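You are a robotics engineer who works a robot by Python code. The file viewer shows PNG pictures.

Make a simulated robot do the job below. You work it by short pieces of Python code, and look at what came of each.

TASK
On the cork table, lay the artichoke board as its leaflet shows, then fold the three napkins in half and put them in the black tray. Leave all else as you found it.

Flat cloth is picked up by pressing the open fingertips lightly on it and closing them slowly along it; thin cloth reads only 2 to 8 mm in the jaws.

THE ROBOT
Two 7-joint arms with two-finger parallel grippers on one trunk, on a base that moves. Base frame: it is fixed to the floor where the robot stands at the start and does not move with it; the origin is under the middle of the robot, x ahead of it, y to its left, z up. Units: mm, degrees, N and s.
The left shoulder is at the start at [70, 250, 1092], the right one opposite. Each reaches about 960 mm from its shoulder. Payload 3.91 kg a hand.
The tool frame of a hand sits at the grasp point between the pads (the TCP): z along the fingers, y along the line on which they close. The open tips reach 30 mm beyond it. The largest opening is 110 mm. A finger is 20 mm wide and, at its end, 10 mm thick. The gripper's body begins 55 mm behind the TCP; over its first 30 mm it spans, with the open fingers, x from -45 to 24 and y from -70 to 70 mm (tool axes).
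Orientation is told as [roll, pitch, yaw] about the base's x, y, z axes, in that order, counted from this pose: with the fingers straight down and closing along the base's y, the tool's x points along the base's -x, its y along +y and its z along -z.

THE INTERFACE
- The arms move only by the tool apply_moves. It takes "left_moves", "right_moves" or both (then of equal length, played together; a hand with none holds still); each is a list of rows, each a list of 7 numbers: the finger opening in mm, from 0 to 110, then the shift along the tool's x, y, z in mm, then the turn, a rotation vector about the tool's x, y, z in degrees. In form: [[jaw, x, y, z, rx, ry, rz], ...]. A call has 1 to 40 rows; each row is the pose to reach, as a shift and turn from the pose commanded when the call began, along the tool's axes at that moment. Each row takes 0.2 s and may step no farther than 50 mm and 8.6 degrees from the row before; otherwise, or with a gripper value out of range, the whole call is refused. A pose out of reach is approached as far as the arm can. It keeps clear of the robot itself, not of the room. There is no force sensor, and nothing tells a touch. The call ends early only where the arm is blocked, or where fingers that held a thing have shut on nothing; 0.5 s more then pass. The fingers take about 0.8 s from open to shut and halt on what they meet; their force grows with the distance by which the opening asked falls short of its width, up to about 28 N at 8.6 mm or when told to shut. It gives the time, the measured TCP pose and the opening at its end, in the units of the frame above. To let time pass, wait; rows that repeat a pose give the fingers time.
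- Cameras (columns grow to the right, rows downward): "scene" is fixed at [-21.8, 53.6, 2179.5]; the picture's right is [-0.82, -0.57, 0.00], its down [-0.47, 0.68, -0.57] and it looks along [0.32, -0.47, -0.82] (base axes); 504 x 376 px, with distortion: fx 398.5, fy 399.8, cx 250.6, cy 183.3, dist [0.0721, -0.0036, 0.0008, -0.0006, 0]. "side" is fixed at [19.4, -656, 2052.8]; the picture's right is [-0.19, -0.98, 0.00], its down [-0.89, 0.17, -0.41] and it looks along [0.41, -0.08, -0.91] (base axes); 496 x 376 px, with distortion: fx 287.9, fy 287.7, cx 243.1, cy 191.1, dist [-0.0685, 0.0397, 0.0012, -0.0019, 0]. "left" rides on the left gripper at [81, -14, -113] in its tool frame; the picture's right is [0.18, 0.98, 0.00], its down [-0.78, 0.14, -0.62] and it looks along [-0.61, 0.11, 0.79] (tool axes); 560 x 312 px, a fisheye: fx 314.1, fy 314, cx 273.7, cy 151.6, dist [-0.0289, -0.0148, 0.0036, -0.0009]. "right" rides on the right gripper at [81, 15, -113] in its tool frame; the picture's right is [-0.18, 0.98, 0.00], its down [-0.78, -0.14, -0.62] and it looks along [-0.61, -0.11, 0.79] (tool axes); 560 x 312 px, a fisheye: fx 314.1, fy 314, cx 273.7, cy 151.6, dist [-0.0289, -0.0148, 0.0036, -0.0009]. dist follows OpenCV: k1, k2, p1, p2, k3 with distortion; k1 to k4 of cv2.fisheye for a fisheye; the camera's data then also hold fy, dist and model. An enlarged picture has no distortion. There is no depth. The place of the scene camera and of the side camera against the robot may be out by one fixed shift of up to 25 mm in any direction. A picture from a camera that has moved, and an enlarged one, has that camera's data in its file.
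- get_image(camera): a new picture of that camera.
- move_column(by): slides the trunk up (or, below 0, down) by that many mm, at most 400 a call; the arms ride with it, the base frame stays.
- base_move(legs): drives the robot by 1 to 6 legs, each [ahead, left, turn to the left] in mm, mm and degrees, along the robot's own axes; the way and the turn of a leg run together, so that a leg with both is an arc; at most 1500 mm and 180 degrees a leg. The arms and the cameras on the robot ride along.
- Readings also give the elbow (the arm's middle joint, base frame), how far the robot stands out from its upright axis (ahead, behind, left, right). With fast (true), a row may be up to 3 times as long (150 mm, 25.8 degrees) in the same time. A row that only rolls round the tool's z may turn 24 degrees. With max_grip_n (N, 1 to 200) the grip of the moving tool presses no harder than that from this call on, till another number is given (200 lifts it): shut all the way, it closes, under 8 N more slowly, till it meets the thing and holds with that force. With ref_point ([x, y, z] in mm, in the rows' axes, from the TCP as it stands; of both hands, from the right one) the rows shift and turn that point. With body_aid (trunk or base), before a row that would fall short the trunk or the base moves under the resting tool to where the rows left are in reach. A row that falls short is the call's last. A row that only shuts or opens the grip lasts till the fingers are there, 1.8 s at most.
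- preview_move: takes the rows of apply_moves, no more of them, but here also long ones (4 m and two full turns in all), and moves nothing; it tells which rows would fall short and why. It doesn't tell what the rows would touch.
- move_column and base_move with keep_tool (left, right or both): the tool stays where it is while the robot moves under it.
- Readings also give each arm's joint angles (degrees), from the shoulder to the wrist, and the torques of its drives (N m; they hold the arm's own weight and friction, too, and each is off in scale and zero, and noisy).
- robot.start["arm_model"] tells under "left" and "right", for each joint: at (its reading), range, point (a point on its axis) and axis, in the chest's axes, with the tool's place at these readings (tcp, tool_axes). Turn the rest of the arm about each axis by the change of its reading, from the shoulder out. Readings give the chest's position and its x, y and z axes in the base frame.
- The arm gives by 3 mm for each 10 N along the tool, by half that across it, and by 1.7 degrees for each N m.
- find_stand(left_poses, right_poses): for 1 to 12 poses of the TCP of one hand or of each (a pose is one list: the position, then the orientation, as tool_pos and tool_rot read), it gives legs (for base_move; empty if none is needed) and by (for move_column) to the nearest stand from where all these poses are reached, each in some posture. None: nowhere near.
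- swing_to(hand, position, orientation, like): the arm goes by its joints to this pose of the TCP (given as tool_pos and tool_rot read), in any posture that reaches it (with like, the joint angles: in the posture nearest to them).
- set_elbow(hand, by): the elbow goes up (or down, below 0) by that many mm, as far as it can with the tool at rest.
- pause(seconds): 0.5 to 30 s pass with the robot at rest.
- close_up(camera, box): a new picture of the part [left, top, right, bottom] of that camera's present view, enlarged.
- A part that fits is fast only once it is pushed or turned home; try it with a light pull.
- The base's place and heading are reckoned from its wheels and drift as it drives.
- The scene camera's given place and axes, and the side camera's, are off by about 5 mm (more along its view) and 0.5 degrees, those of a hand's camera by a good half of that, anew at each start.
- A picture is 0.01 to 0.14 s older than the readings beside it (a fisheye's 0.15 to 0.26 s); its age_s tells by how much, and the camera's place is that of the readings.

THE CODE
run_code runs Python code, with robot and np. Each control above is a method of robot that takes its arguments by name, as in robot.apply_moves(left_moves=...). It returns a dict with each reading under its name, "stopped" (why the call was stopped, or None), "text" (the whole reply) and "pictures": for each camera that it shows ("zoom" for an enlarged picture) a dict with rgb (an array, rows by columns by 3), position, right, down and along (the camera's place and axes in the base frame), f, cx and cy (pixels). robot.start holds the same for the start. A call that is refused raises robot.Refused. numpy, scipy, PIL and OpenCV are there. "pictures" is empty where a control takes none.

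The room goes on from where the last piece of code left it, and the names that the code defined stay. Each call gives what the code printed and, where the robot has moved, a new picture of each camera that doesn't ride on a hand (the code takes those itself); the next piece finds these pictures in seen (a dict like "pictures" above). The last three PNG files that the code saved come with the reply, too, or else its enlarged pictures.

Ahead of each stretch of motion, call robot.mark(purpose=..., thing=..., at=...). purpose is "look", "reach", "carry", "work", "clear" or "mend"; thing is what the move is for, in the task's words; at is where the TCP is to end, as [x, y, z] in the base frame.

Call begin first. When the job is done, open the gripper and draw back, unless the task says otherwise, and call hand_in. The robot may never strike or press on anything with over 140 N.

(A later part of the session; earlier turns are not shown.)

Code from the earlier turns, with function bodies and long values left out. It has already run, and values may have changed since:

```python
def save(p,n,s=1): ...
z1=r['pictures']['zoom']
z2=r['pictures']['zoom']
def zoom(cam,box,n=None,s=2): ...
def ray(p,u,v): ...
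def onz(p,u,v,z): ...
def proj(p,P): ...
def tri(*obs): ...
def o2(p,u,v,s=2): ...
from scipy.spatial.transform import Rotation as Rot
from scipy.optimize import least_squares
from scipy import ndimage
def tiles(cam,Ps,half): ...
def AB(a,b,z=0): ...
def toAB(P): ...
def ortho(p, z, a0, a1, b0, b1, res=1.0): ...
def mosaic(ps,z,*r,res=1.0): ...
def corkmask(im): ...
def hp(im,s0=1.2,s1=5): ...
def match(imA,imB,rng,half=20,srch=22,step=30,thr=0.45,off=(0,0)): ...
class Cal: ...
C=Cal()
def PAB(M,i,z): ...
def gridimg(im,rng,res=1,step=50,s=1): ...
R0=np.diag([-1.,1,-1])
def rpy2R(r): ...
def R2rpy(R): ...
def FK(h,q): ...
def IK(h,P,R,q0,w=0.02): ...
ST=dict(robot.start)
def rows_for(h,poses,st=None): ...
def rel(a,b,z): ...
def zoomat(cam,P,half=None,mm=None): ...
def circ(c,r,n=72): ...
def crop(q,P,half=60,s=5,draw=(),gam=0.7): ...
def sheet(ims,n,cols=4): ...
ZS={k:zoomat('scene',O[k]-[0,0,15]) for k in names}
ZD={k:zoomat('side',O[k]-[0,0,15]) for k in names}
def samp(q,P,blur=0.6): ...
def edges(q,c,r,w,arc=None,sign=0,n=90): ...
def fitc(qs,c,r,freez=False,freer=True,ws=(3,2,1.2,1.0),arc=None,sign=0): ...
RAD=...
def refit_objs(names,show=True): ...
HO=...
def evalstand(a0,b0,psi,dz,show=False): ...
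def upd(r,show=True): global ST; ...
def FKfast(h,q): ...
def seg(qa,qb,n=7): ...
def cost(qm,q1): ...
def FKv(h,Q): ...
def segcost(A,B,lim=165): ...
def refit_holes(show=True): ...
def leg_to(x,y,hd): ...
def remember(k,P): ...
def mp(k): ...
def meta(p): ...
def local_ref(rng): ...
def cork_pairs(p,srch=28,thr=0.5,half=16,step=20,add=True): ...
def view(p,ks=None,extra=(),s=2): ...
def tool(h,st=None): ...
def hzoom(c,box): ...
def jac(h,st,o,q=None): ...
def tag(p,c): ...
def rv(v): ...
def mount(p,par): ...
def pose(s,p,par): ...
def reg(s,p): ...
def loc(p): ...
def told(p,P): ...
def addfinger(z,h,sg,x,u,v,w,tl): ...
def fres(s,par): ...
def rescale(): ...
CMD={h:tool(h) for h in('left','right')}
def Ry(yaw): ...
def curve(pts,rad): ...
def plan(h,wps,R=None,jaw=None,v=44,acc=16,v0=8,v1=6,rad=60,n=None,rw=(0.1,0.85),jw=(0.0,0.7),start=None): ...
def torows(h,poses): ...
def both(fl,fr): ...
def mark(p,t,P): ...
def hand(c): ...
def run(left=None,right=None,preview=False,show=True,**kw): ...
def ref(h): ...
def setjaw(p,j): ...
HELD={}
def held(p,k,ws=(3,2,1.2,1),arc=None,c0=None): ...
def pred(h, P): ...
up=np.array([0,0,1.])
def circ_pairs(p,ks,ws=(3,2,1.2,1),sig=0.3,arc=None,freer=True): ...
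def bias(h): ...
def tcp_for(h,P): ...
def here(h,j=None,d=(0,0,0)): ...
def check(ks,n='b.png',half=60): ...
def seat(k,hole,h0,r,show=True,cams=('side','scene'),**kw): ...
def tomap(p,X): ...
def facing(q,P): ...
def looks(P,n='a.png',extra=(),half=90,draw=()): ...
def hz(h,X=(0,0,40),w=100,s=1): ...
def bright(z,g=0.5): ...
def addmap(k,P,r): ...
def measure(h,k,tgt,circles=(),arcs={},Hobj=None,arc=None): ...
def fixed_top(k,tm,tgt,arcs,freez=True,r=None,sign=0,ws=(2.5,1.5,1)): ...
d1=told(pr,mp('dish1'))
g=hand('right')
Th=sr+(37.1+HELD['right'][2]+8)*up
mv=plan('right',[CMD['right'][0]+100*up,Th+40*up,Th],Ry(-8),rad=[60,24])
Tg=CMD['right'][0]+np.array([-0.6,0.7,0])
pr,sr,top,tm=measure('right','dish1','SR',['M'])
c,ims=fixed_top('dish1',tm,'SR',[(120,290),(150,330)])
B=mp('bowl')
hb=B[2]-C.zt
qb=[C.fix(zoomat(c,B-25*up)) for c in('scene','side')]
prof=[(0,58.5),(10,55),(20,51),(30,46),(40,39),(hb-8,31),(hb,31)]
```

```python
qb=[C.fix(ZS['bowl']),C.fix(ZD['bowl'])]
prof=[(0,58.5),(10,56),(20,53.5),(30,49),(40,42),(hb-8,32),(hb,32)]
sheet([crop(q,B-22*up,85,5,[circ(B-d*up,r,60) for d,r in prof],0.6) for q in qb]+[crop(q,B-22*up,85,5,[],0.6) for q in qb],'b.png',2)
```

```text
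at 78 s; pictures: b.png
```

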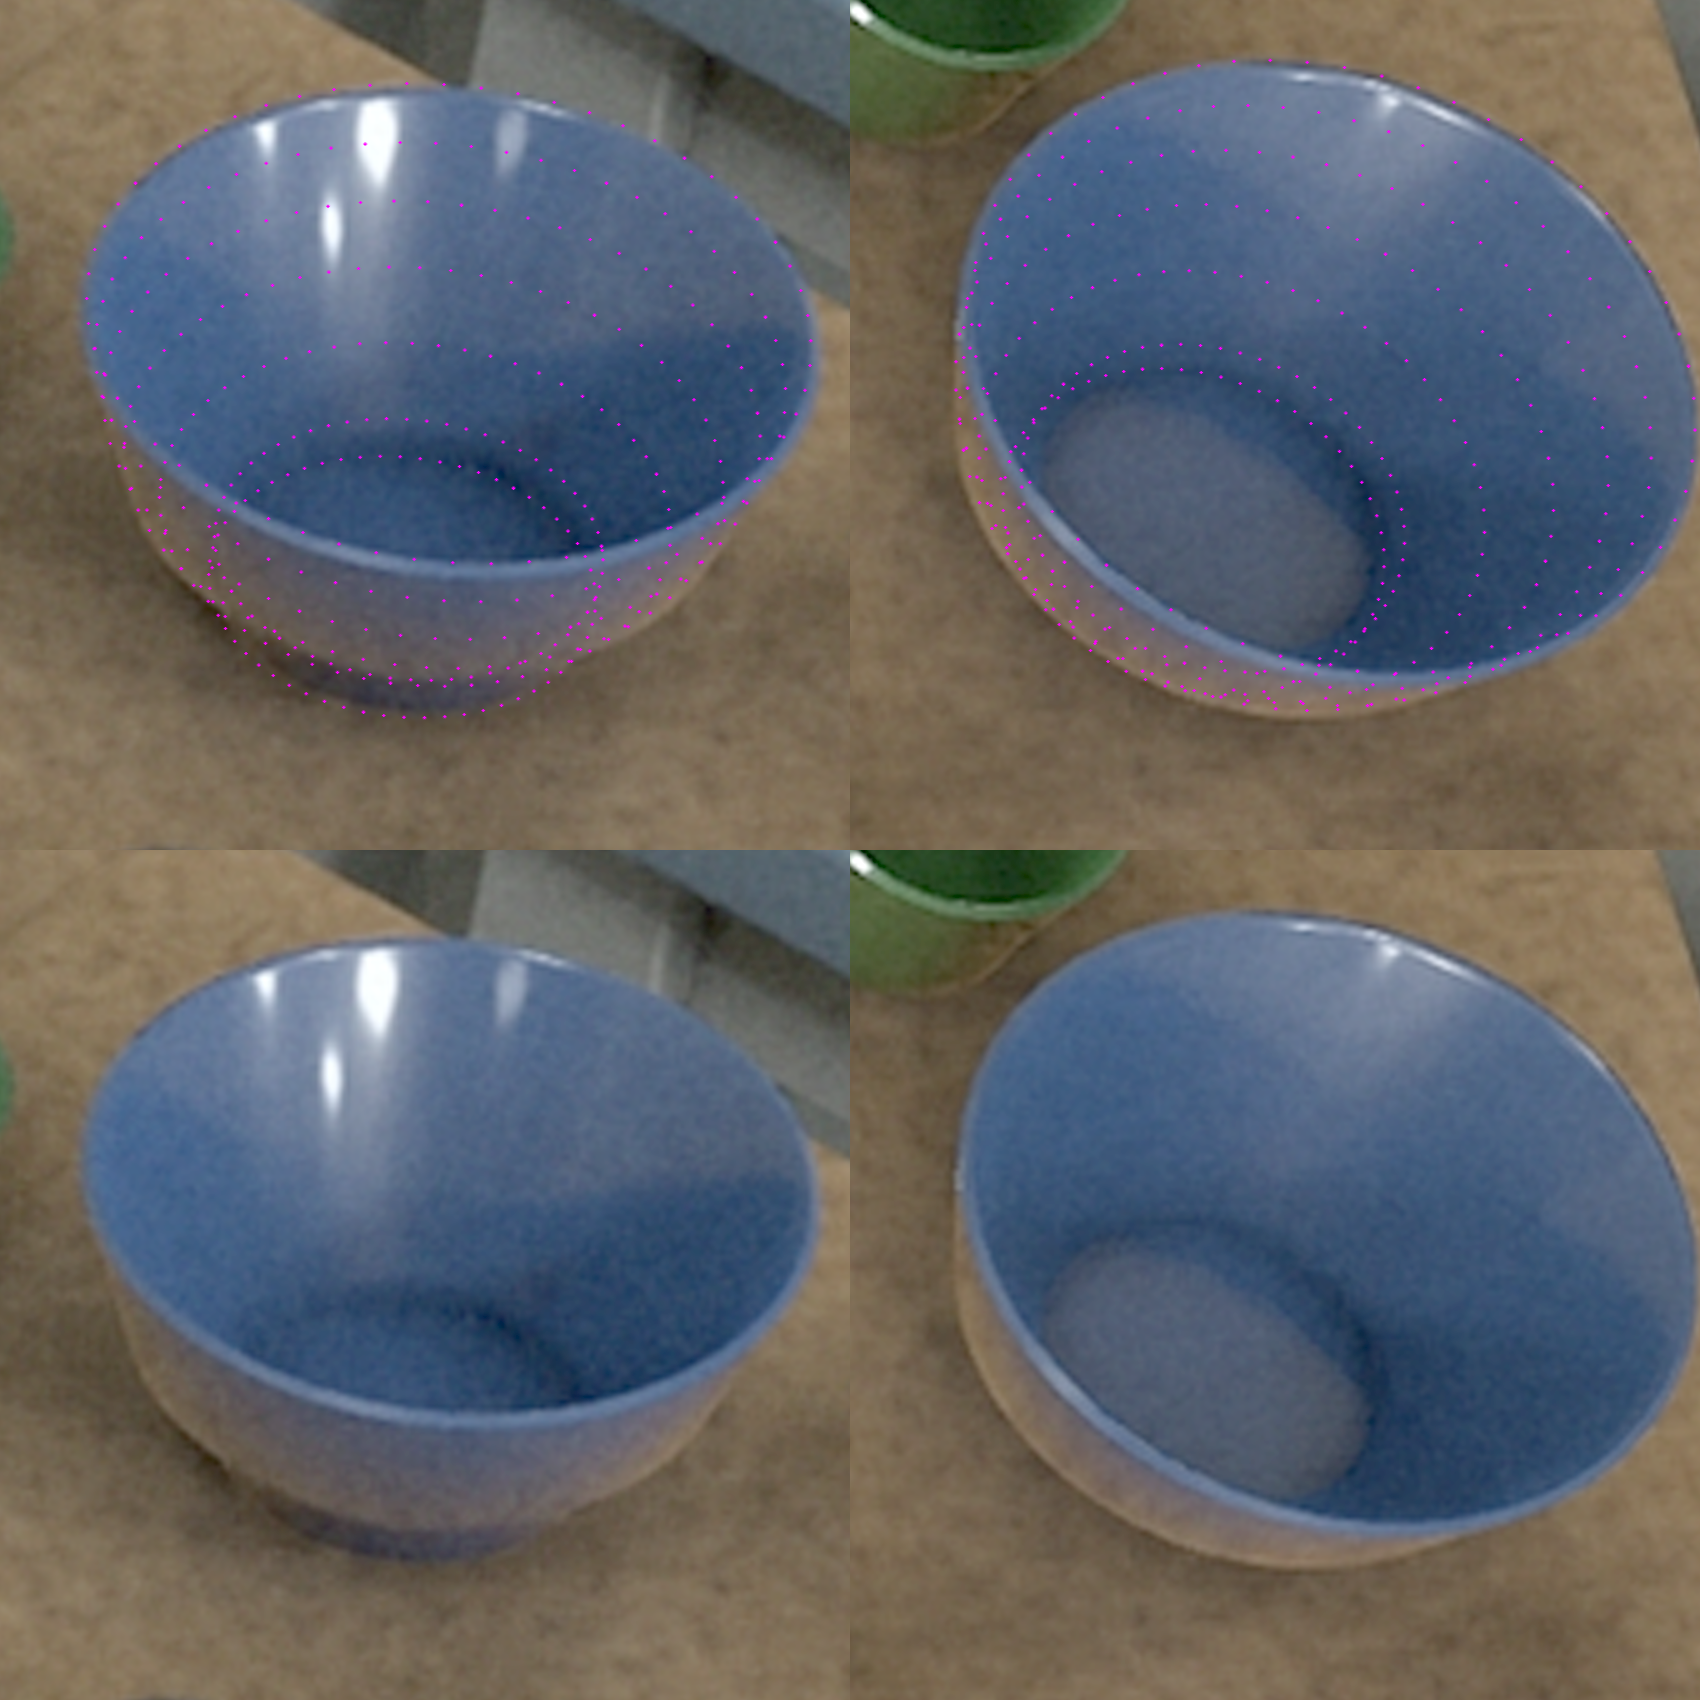

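```python
def uncrop(q,P,half,s,x,y):
    u,v=proj(q,P)[0];return (x+.5)/s-.5+int(round(u-half)),(y+.5)/s-.5+int(round(v-half))
sil={0:[(108,425),(120,470),(134,510),(160,555),(200,595),(745,500),(720,550),(690,590),(650,620),(600,650)],1:[(106,420),(114,470),(135,525),(170,580),(230,640),(300,685),(380,710),(460,718),(540,708)]}
ds=np.arange(0,52,5)
print(ds)
for i,pts in sil.items():
    for x,y in pts:
        u,v=uncrop(qb[i],B-22*up,85,5,x,y);print(i,np.array([np.linalg.norm((onz(qb[i],u,v,B[2]-d)-B)[:2]) for d in ds]).round(1))
```

```text
[ 0  5 10 15 20 25 30 35 40 45 50]
0 [62.8 59.6 56.9 54.7 53.1 52.1 51.8 52.2 53.2 54.9 57.2]
0 [67.  63.1 59.5 56.3 53.6 51.4 49.9 49.  48.8 49.3 50.6]
0 [71.5 67.1 62.9 59.  55.4 52.3 49.7 47.6 46.2 45.6 45.7]
0 [76.6 71.7 66.9 62.3 57.9 53.9 50.2 46.9 44.2 42.1 40.7]
0 [80.5 75.2 70.  64.9 59.9 55.1 50.5 46.2 42.3 38.9 36. ]
0 [61.4 58.5 56.2 54.3 53.1 52.6 52.7 53.5 55.  57.1 59.6]
0 [67.1 63.3 59.9 56.9 54.3 52.4 51.  50.3 50.3 51.  52.3]
0 [72.3 67.9 63.8 59.9 56.4 53.3 50.7 48.7 47.4 46.7 46.8]
0 [76.  71.2 66.5 62.  57.7 53.8 50.2 47.1 44.6 42.7 41.5]
0 [80.5 75.2 70.1 65.  60.2 55.5 51.  46.8 43.  39.7 37.1]
1 [64.8 61.9 59.1 56.5 54.  51.7 49.6 47.7 46.  44.6 43.5]
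1 [67.4 64.2 61.1 58.  55.1 52.3 49.6 47.1 44.7 42.6 40.7]
1 [69.8 66.3 62.9 59.5 56.2 53.  49.8 46.7 43.7 40.8 38.1]
1 [71.7 68.1 64.4 60.8 57.2 53.7 50.1 46.6 43.2 39.8 36.4]
1 [73.  69.3 65.6 61.9 58.1 54.4 50.7 46.9 43.2 39.5 35.8]
1 [73.3 69.6 65.9 62.2 58.6 54.9 51.2 47.6 44.  40.4 36.8]
1 [71.5 67.9 64.4 61.  57.5 54.1 50.8 47.5 44.3 41.2 38.2]
1 [68.8 65.5 62.4 59.3 56.2 53.3 50.5 47.8 45.3 43.  40.9]
1 [65.1 62.3 59.6 57.  54.6 52.4 50.3 48.5 46.9 45.6 44.6]
at 78 s; pictures: none, as the robot has not moved
```

```python
mark('clear','white dish',CMD['right'][0]+50*up)
run(right=[here('right',86,(0,0,0.6))])
def bowl_pose(Bc,yaw,tilt=16.3):
    Rz=Rot.from_euler('z',yaw,degrees=True).as_matrix()
    R=Rz@Rot.from_euler('x',tilt,degrees=True).as_matrix()@R0
    out=Rz@np.array([0,-1.,0])
    return Bc+out*58.2+4.8*up,R
Bp=pred('right',mp('bowl'));Pg,Rg=bowl_pose(Bp,-5);print(Rg[:,2],Pg)
Ph=Pg-48*Rg[:,2]
mark('reach','blue bowl',Pg)
mv=plan('right',[CMD['right'][0]+58*up,Pg-105*Rg[:,2],Ph],Rg,34,rad=[28,30],rw=(0.25,0.9),jw=(0.25,0.8))
if run(right=mv,preview=True): run(right=mv)
pr=hand('right');cork_pairs(pr,srch=10);circ_pairs(pr,['bowl'],arc=(60,250))
C.solve(False);rescale()
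Bp=told(pr,mp('bowl'));print(Bp,fitc([loc(pr)],Bp,RAD['bowl'],arc=(60,250)))
sheet([view(pr)],'a.png')
sheet(seat('dish','SR',30,RAD['dish1']),'b.png')
```

```text
right rows 1 at [ 466.7 -906.6  916. ] [ 0.1  0.  -8.1] err [ 0.3 -0.3  0.7] cmd-meas [-0.3  0.3 -0.7] w 85.8 [ 80  43 -94 125  77 -86 100]
[ 0.02  0.28 -0.96] [  586.39 -1469.12   863.8 ]
preview 18 every row is in reach
right rows 18 at [  585.2 -1483.5   910.3] [16.4  0.  -5.2] err [-0.  -1.   0.4] cmd-meas [ 0.   1.  -0.4] w 35.7 [ 72  85 -86  67 111 -78  -9]
pic63 right cork 36 off(ab) [-0.7  0.6]
   bowl d [-0.5  1.2  0. ] r 58.4 58.5 0.09 True
[  591.77 -1412.3    859.57] (array([  590.92, -1411.82,   859.57]), np.float64(59.67280803765354), 0.015971631654545102)
dish in SR offset [ 0.3  0.2 30.4] r 35.9 0.0
at 83 s; pictures: scene, side, a.png, b.png
```

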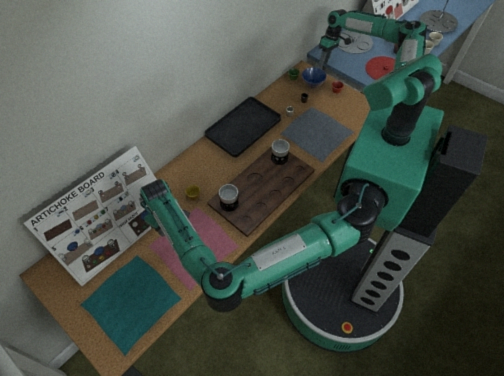

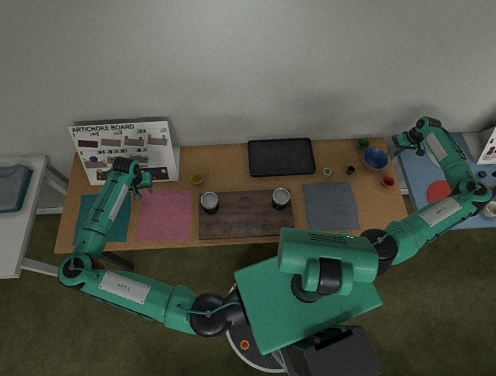

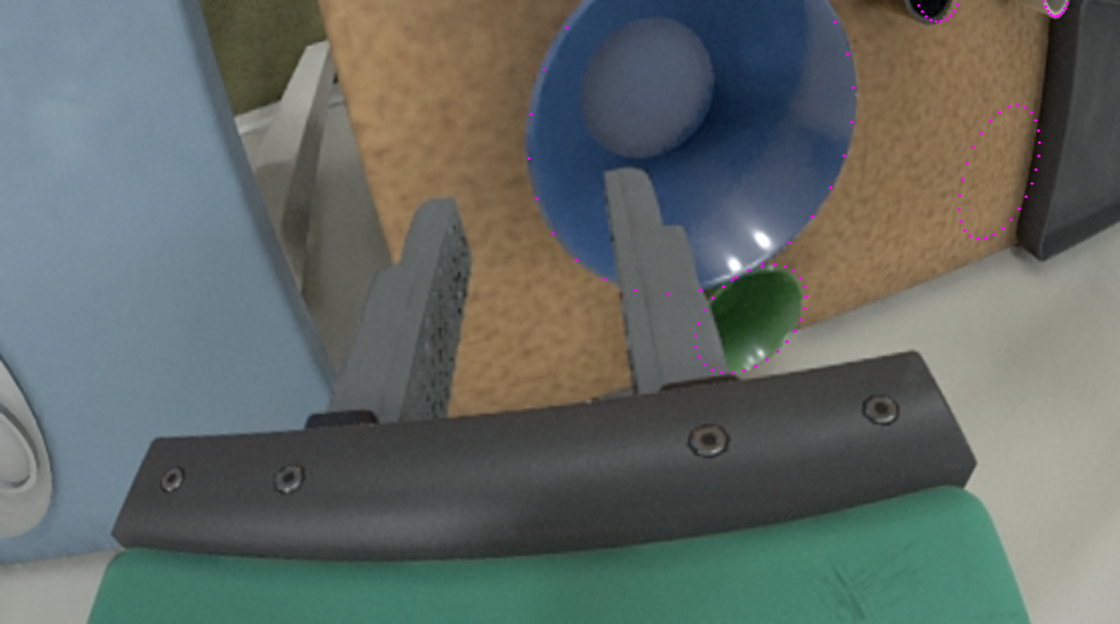

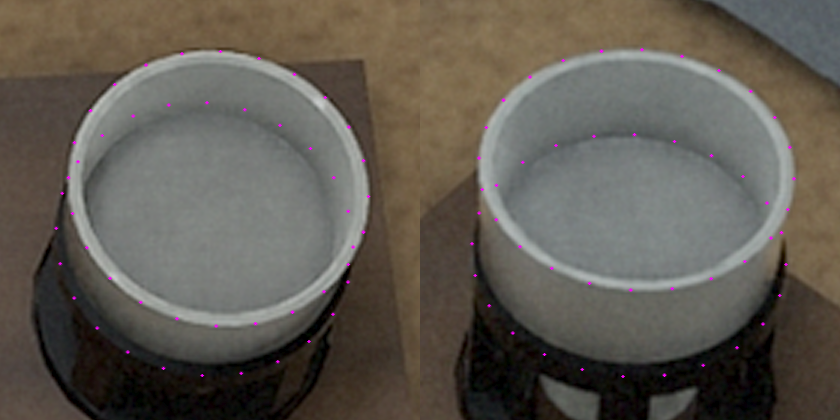

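```python
def circ3(c,n,r,m=48):
    n=np.array(n)/np.linalg.norm(n);e1=np.cross([0,1,0],n);e1/=np.linalg.norm(e1);e2=np.cross(n,e1)
    t=np.linspace(0,2*np.pi,m,endpoint=False);return np.array(c)+r*(np.cos(t)[:,None]*e1+np.sin(t)[:,None]*e2)
def fit5(qs,c,n,r,ws=(4,2.5,1.5,1),freer=False):
    c=np.array(c,float);n=np.array(n,float)/n[2]
    for w in ws:
        E=[]
        for q in qs:
            D=circ3([0,0,0],n,1,120);rr=r+np.arange(-w,w+.01,0.1);P=c+rr[None,:,None]*D[:,None,:]
            v,ok=samp(q,P);v=ndimage.gaussian_filter1d(v,2.5,axis=1,order=1,mode='nearest');v=ndimage.gaussian_filter1d(v,0.8,axis=0)
            g=np.abs(v[...,2]-v[...,0])*np.exp(-0.5*((rr-r)/(w*0.9))**2);k=g.argmax(1);ok&=(k>2)&(k<len(rr)-3);g=g[np.arange(120),k][ok]
            E.append((np.array(q['position']),P[np.arange(120),k][ok],np.minimum(g/np.percentile(g,75),1)))
        def f(x):
            nn=np.array([x[3],x[4],1]);out=[]
            for o,P,wt in E:
                d=P-o;Q=o+d*(((x[:3]-o)@nn)/(d@nn))[:,None];out.append(wt*(np.linalg.norm(Q-x[:3],axis=1)-(x[5] if freer else r)))
            return np.concatenate(out)
        s=least_squares(f,np.r_[c,n[:2],r],loss='cauchy',f_scale=0.3);c=s.x[:3];n=np.r_[s.x[3:5],1]
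        if freer: r=s.x[5]
    return c,n/np.linalg.norm(n),r,float(np.median(abs(s.fun)))
def rimfix(c0,n0=(0,0,1),r=None):
    qs=[C.fix(zoomat(c,c0-10*up)) for c in('side','scene')]
    c,n,r_,e=fit5(qs,c0,n0,r or RAD['bowl'],freer=True);print('rim',c.round(2),'tilt',np.degrees(n[:2]).round(2),'r',round(r_,2),round(e,2))
    return c,n,[crop(q,c-20*up,110,3,[circ3(c,n,r_)],0.6) for q in qs]
c_,n_,_=rimfix(mp('bowl'));print(mp('bowl'))
Pg,Rg=bowl_pose(Bp,-5);Pg=Pg+bias('right')*0.8
mark('reach','blue bowl',Pg)
mv=plan('right',[Pg],Rg,22,v1=3)
run(right=mv+[(j,Pg,Rg) for j in(0,)],max_grip_n=28)
g=hand('right')
c_,n_,ims=rimfix(mp('bowl'))
sheet(ims,'a.png');sheet([view(g,['bowl'])],'b.png')
```

```text
rim [  589.25 -1414.64   856.26] tilt [0.03 0.48] r 59.63 0.04
[  589.88 -1415.24   857.51]
right rows 4 at [  587.1 -1469.4   866.7] [17.   0.1 -5.3] err [0.4 0.1 2.3] cmd-meas [-0.4 -0.1 -2.3] w 3.0 [ 67  83 -88  66 114 -72 -10]
rim [  588.07 -1413.25   857.14] tilt [-0.27  1.46] r 59.7 0.06
at 85 s; pictures: scene, side, a.png, b.png
```

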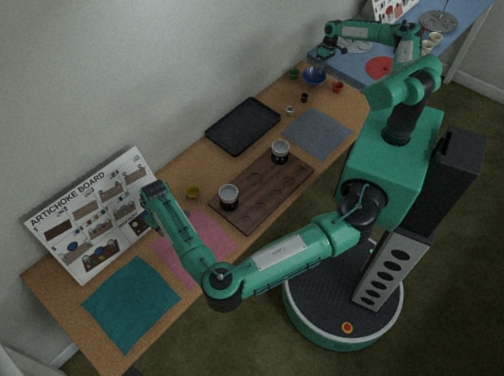

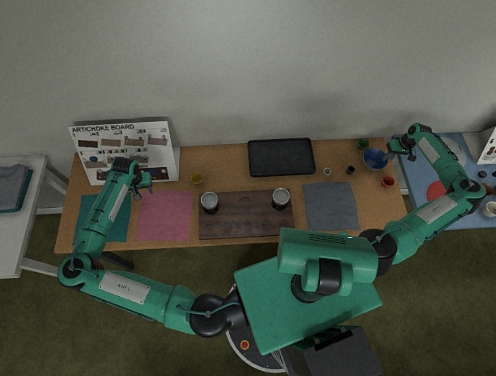

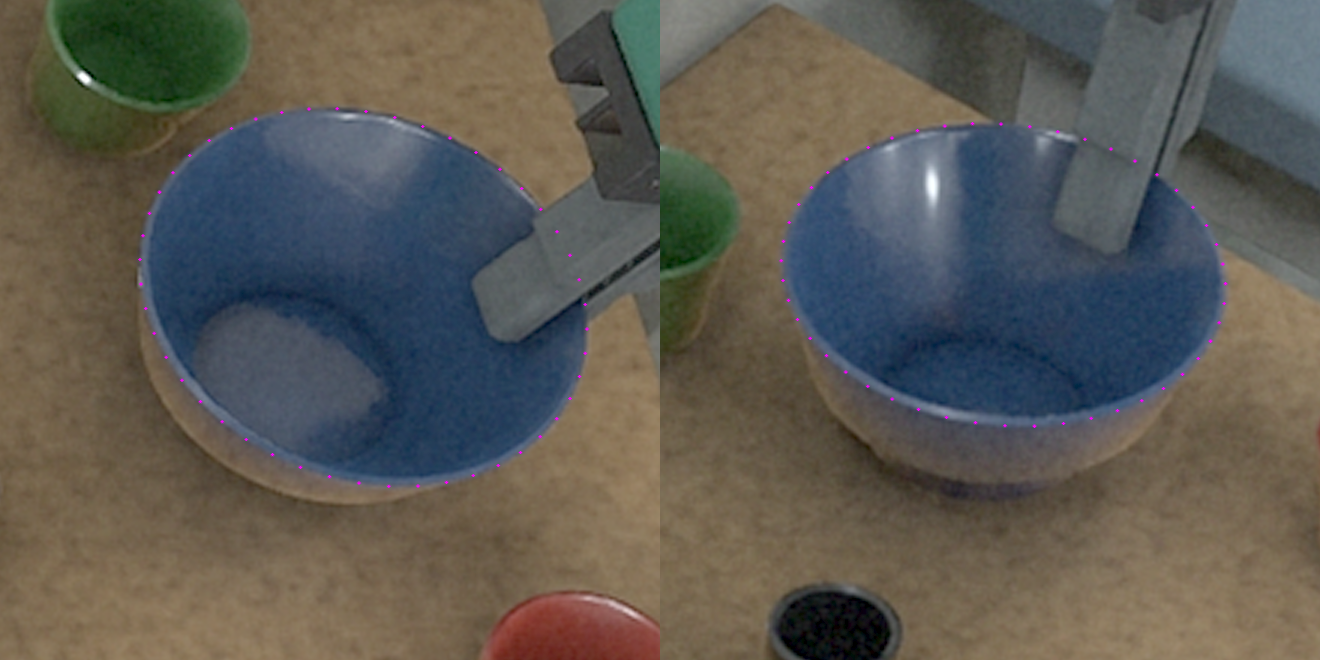

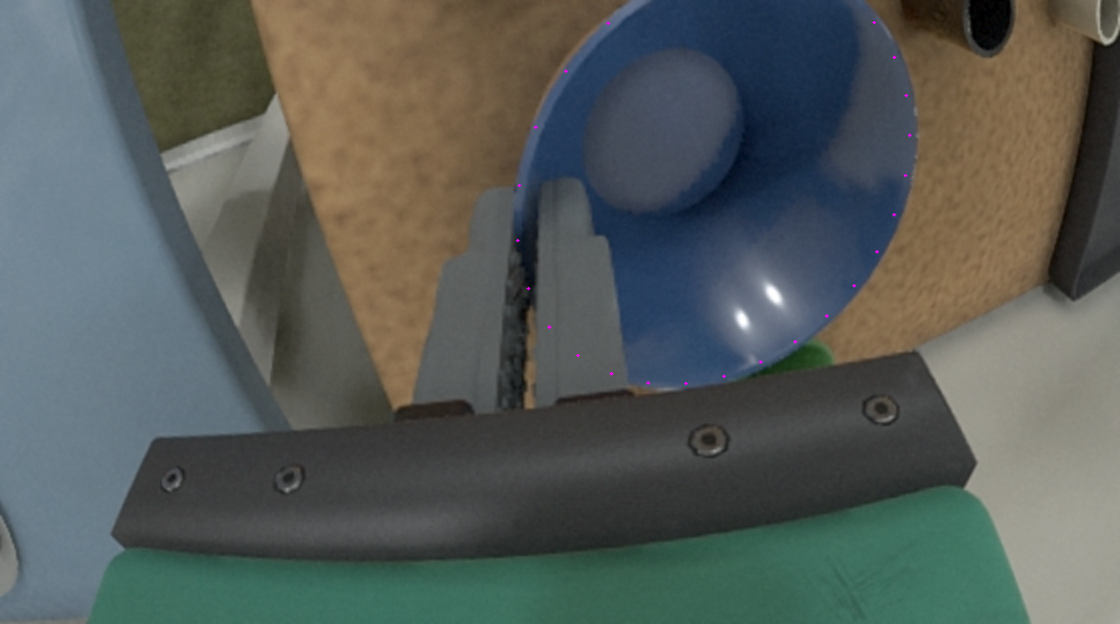

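```python
cork_pairs(g,srch=10);C.solve(False)
P,R=tool('right');XB=R.T@(told(g,c_)-P);print(XB)
Rn=bowl_pose(np.zeros(3),32)[1]
hm=pred('right',mp('M'));Th=hm+(55+20)*up-Rn@XB
mark('carry','blue bowl',Th-26*up)
via=AB(760,-900,0);via[2]=CMD['right'][0][2]+125
mv=plan('right',[CMD['right'][0]+110*up,via,Th+70*up,Th],Rn,v=36,acc=10,v0=5,rad=[50,120,35],rw=(0.25,0.8))
for j,P_,R_ in mv[::2]:
    b_=P_+R_@XB;print(toAB(b_).round(),[round(np.linalg.norm((b_-mp(k))[:2])) for k in('SL','SR')],end=' | ')
if run(right=mv,preview=True): run(right=mv)
pr=hand('right');cork_pairs(pr,srch=10,half=14,step=14);C.solve(False)
P,R=tool('right');c0=tomap(pr,P+R@XB)
c_,n_,ims=rimfix(c0);print('pred',c0,'hole',mp('M'))
sheet(ims,'a.png');sheet([view(pr,list(HO))],'b.png')
```

```text
pic64 right cork 24 off(ab) [-4.7 -6.4]
[ 2.08 55.8  23.66]
[  764. -1323.   867.] [809, 514] | [  764. -1323.   914.] [809, 514] | [  764. -1289.   967.] [776, 483] | [  762. -1220.   971.] [708, 419] | [  757. -1151.   973.] [641, 356] | [  751. -1083.   975.] [573, 294] | [  743. -1015.   977.] [507, 238] | [ 736. -949.  979.] [441, 188] | [ 720. -883.  980.] [374, 145] | [ 690. -821.  979.] [306, 112] | [ 649. -766.  975.] [241, 103] | [ 605. -713.  971.] [180, 132] | [ 582. -686.  929.] [151, 157] | [ 582. -686.  899.] [151, 157] | preview 27 every row is in reach
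right rows 27 at [ 524.1 -802.6  907.3] [16.6  0.  31.6] err [0.5 1.3 1.6] cmd-meas [-0.5 -1.3 -1.6] w 2.9 [ 75  33 -88 106  87 -75  49]
pic65 right cork 7 off(ab) [-1.4  0.4]
rim [ 492.52 -755.81  893.16] tilt [-2.13  1.89] r 60.0 0.03
pred [ 491.57 -754.62  897.67] hole [ 491.2  -756.84  820.73]
at 91 s; pictures: scene, side, a.png, b.png
```

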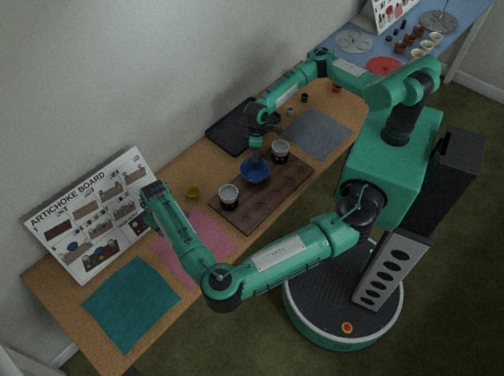

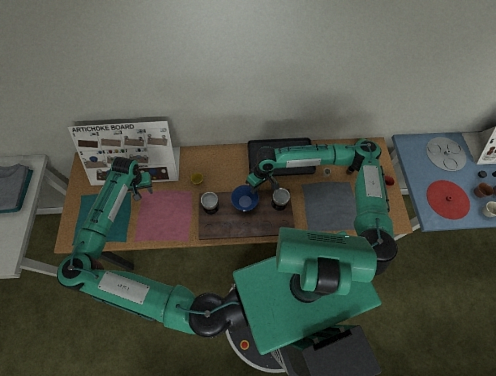

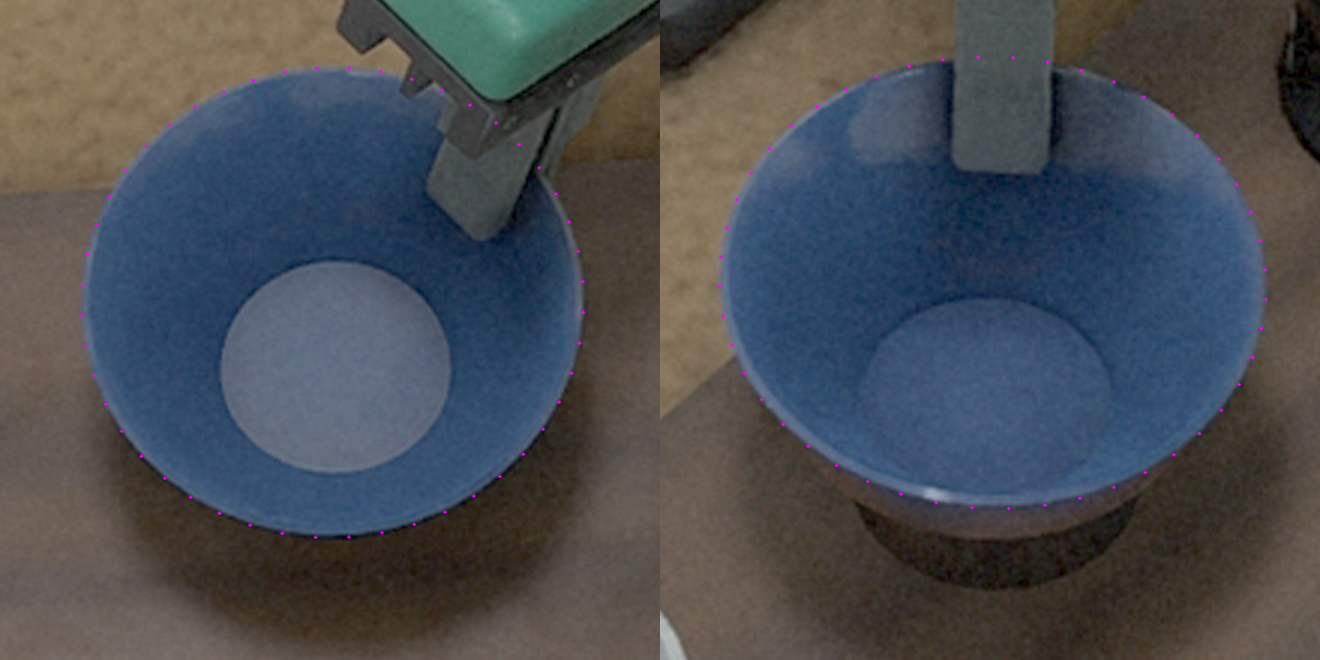

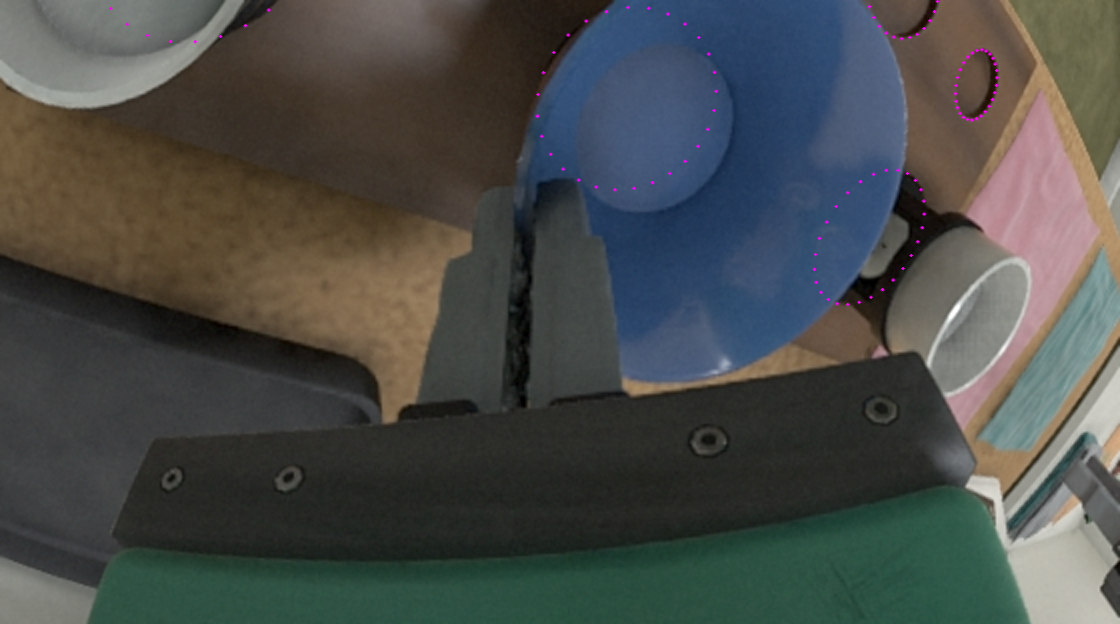

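```python
def floorfit(c0,qs=None):
    qs=qs or [C.fix(zoomat(c,c0)) for c in('side','scene')]
    c,r_,e=fitc(qs,c0,29.3,freez=True,ws=(4,3,2,1.2),arc=[None,(-150,30)]);return c,r_,e,qs
cf,rf,e,qs=floorfit(c_-47*n_);ax=(c_-cf)/np.linalg.norm(c_-cf);print(cf,rf,e,np.linalg.norm(c_-cf),np.degrees(ax[:2]))
sheet([crop(q,cf,110,3,[circ(cf,rf,36)],0.6) for q in qs],'a.png')
# the same two fits on the upright bowl, for their bias
qb=[C.fix(ZS['bowl']),C.fix(ZD['bowl'])][::-1]
cu,nu,ru,e=fit5(qb,mp('bowl'),[0,0,1],59.5,freer=True);print(cu-mp('bowl'),np.degrees(nu[:2]),ru,cu[2]-C.zt)
nn=(ax+n_)/2;nn/=np.linalg.norm(nn)
foot=c_-(cu[2]-C.zt)*nn;print('foot-hole',foot-mp('M'))
```

```text
[ 494.29 -757.1   844.95] 28.40503040790111 0.09239798255615103 48.25812821587835 [-2.1   1.53]
[-0.75  0.65 -1.18] [-0.16  0.44] 59.70563482527347 54.474192682827606
foot-hole [ 3.32 -0.59 18.01]
at 91 s; pictures: a.png
```

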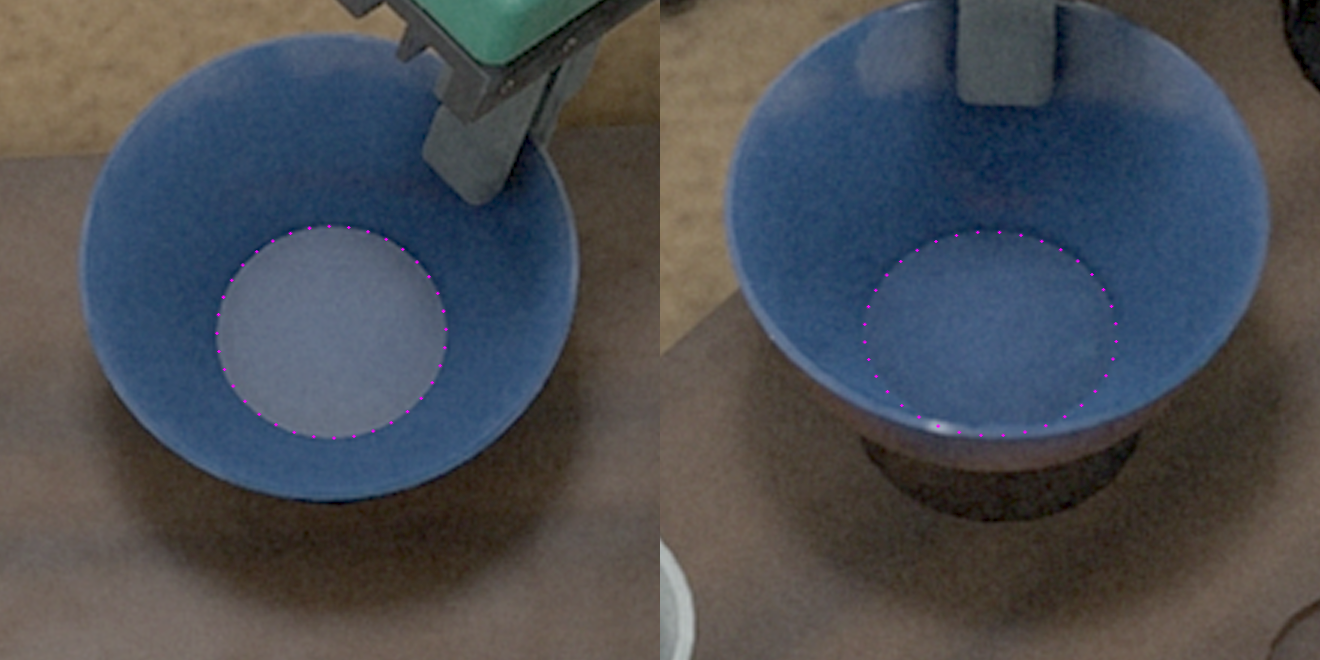

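```python
nn=ax;w_=np.cross(nn,up);Rc=rv(w_)
foot=cf-6.2*nn;d=mp('M')+3*up-foot;ft=told(pr,foot)
P,R=CMD['right'];Pn=ft+Rc@(P-ft)+d;Rn=Rc@R
mark('carry','blue bowl',Pn-9*up)
run(right=plan('right',[Pn],Rn,v1=2,acc=5,n=4,rw=(0,0.8)))
c_,n_,ims=rimfix(mp('M')+57.5*up);cf,rf,e,qs=floorfit(c_-48*n_);ax=(c_-cf)/np.linalg.norm(c_-cf);foot=cf-6.2*ax
print(np.degrees(ax[:2]),'foot-hole',foot-mp('M'),rf,e);sheet(ims,'a.png')
```

```text
right rows 4 at [ 523.2 -805.8  889. ] [18.6  0.8 32.2] err [ 0.6 -0.6  0.8] cmd-meas [-0.6  0.6 -0.8] w 2.9 [ 73  33 -88 105  87 -74  46]
rim [ 491.03 -759.07  876.91] tilt [-0.41  0.52] r 60.04 0.05
[-0.48  0.48] foot-hole [ 0.28 -2.69  1.48] 28.179164467497568 0.10168564401341484
at 93 s; pictures: scene, side, a.png
```

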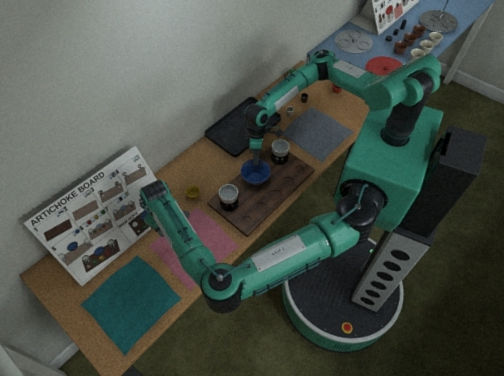

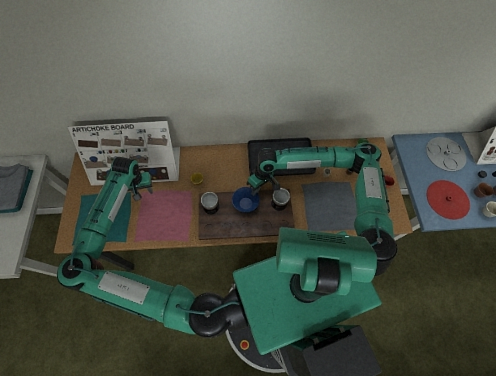

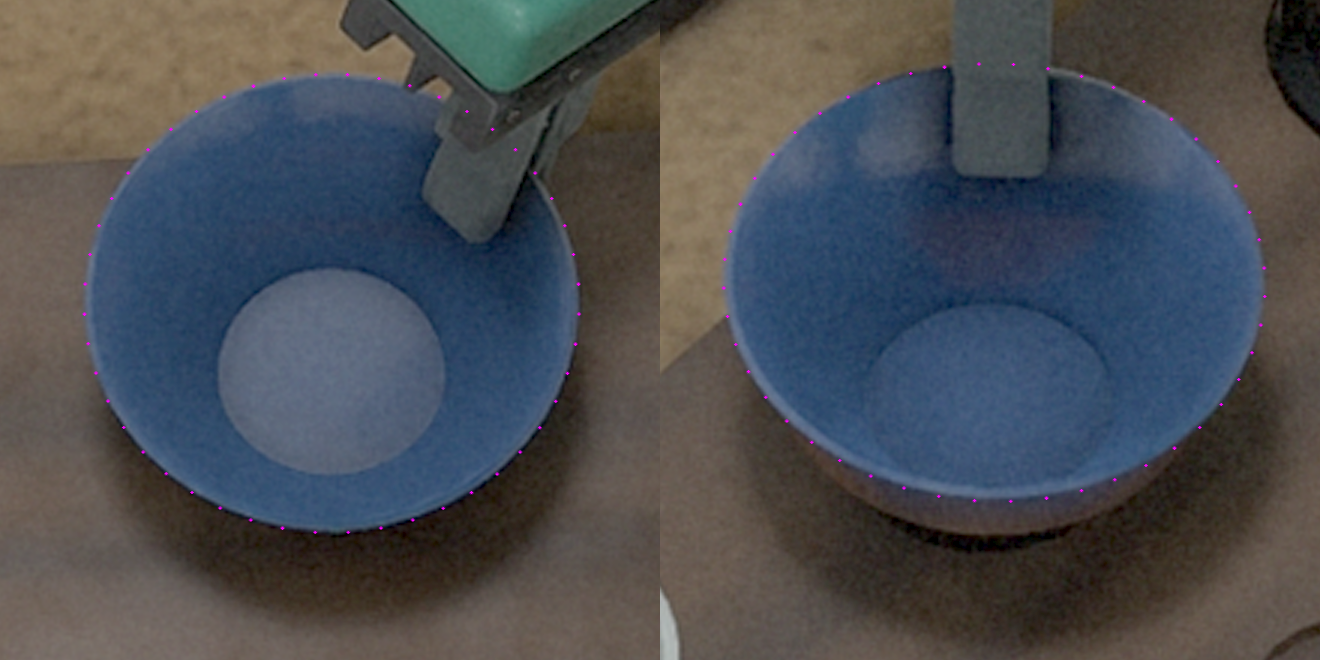

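```python
P,R=CMD['right'];P1=P+[-0.3,3.0,0];P2=P1-7.6*up
mark('carry','blue bowl',P2)
run(right=[(0,P1,R),(0,P1-2.5*up,R),(0,P1-5.5*up,R),(0,P2,R)])
c_,n_,ims=rimfix(mp('M')+49*up);cf,rf,e,qs=floorfit(c_-48*n_);ax=(c_-cf)/np.linalg.norm(c_-cf);foot=cf-6.2*ax
print(np.degrees(ax[:2]),'foot-hole',foot-mp('M'),rf,e);sheet(ims,'a.png')
```

```text
right rows 4 at [ 523.2 -802.8  881.9] [18.6  0.8 32.2] err [ 0.9 -0.6  1.3] cmd-meas [-0.9  0.6 -1.3] w 2.9 [ 72  33 -88 105  87 -73  46]
rim [ 490.53 -756.07  869.85] tilt [-0.41  0.46] r 60.06 0.06
[-0.33  0.42] foot-hole [-0.35  0.37 -5.46] 28.21045420200909 0.0961585200269108
at 94 s; pictures: scene, side, a.png
```

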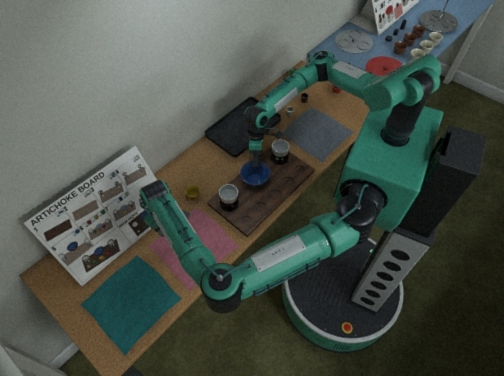

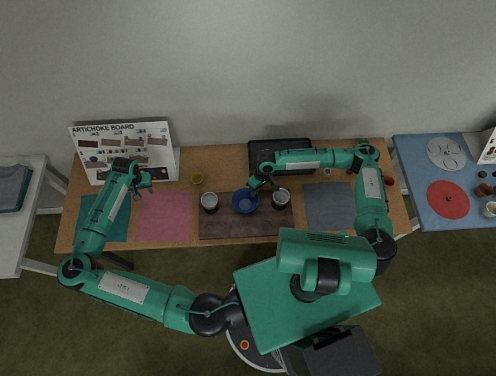

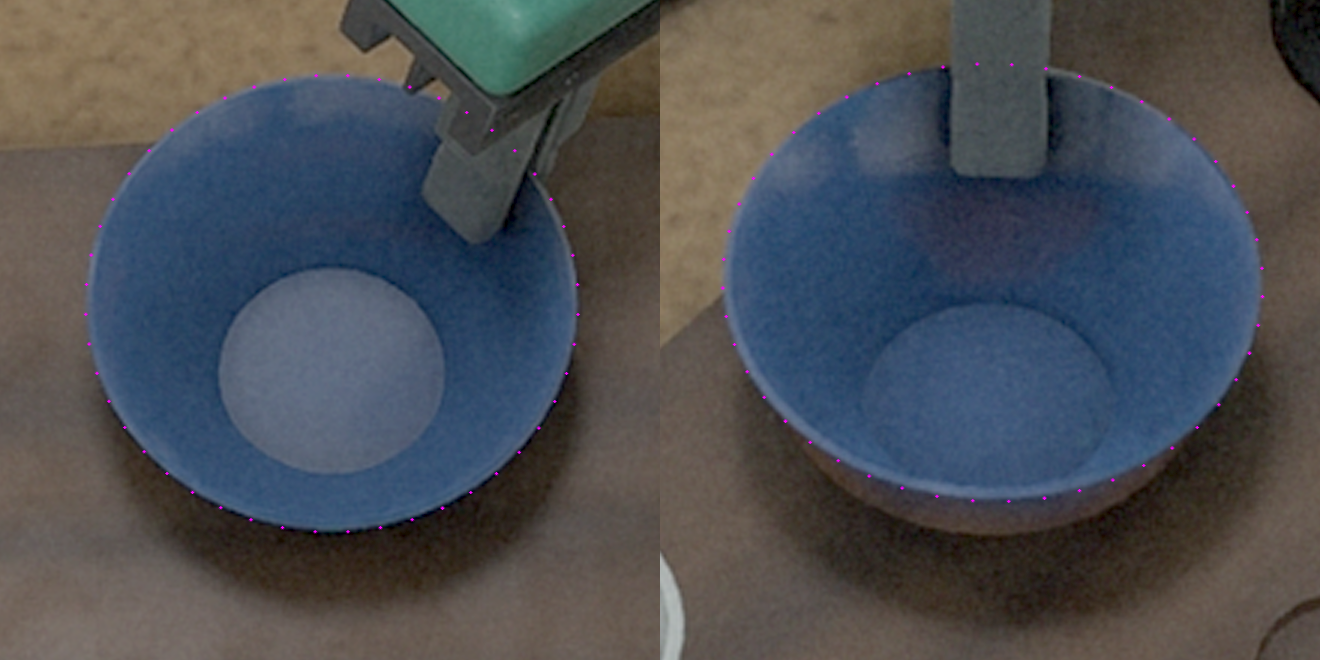

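```python
print('leaflet top right',toAB(tri((C.fix(z1),334,14),(C.fix(z2),420,68))[0])-[0,0,C.zt],'top left',toAB(tri((C.fix(z1),64,207),(C.fix(z2),24,87))[0])-[0,0,C.zt],'bottom right',toAB(tri((C.fix(z1),434,174),(C.fix(z2),467,302))[0])-[0,0,C.zt])
for k in('red','green','yellow','black','cream'):
    P=mp(k);P[2]=C.zt+(36.3 if k in('red','green','yellow') else 35.5);r0=28.8 if k in('red','green','yellow') else 18
    qs=[C.fix(ZS[k]),C.fix(ZD[k])];c,r_,e=fitc(qs,P,r0,freez=False,freer=False,ws=(2,1.2,0.8));print(k,(c-mp(k)).round(1),r_,round(e,2));addmap(k,c,r0)
sheet([crop(C.fix(Zz[k]),mp(k)-10*up,50,3,[circ(mp(k),RAD[k],24),circ(mp(k)*[1,1,0]+C.zt*up,22.5 if RAD[k]>20 else 17.7,24)],0.55) for Zz in(ZS,ZD) for k in('red','green','yellow','black','cream')],'b.png',5)
mark('clear','blue bowl',CMD['right'][0]-50*CMD['right'][1][:,2])
run(right=[here('right',22,(0,0,0))])
rp=pred('right',mp('red'));yp=pred('left',mp('yellow'))
mark('reach','red cup and yellow cup',rp+15*up)
P,R=CMD['right']
mv=both(lambda n:plan('left',[yp+105*up,yp+58*up],Ry(-5),76,rad=28,n=n),lambda n:plan('right',[P-85*R[:,2],rp+125*up,rp+58*up],Ry(-15),76,rad=[30,35],rw=(0.2,0.85),jw=(0.25,0.8),n=n))
print([ (toAB(p[1])-[0,0,C.zt]).round().tolist() for p in mv['right'][:10]])
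if run(**mv,preview=True): run(**mv)
pl,pr=hand('left'),hand('right')
sheet([view(pl,['yellow']),view(pr,['red','green'])],'a.png',1)
```

```text
leaflet top right [ 881.06 -380.23  263.28] top left [883.35  37.04 262.38] bottom right [ 732.25 -380.24   -1.62]
red [-0.2  1.2 -0.3] 28.8 0.11
green [ 0.2 -0.6 -0.5] 28.8 0.1
yellow [-0.5  0.2  1.1] 28.8 0.1
black [-0.6 -1.4 -2. ] 18 0.13
cream [-0.6  0.9  1.4] 18 0.1
right rows 1 at [ 523.2 -802.3  881.6] [18.5  0.9 32.2] err [ 0.9 -0.1  1. ] cmd-meas [-0.9  0.1 -1. ] w 21.9 [ 72  33 -88 105  87 -73  46]
[[623.0, -733.0, 94.0], [630.0, -741.0, 124.0], [638.0, -764.0, 157.0], [640.0, -807.0, 160.0], [640.0, -851.0, 160.0], [641.0, -895.0, 160.0], [642.0, -938.0, 161.0], [643.0, -982.0, 161.0], [644.0, -1026.0, 161.0], [645.0, -1069.0, 161.0]]
preview 19 every row is in reach
left rows 19 at [ 653.6 -563.2  893.6] [ 0.3 -0.1 -5. ] err [-0.7 -0.2  0.1] cmd-meas [ 0.7  0.2 -0.1] w 75.7 [ 82  30 -94  80  84 -81  36]
right rows 19 at [  473.1 -1436.2   897.1] [  0.2  -0.1 -15.1] err [ 0.6 -0.7  0.1] cmd-meas [-0.6  0.7 -0.1] w 75.0 [ 71 101 -92 101  90 -70  24]
at 99 s; pictures: scene, side, b.png, a.png
```

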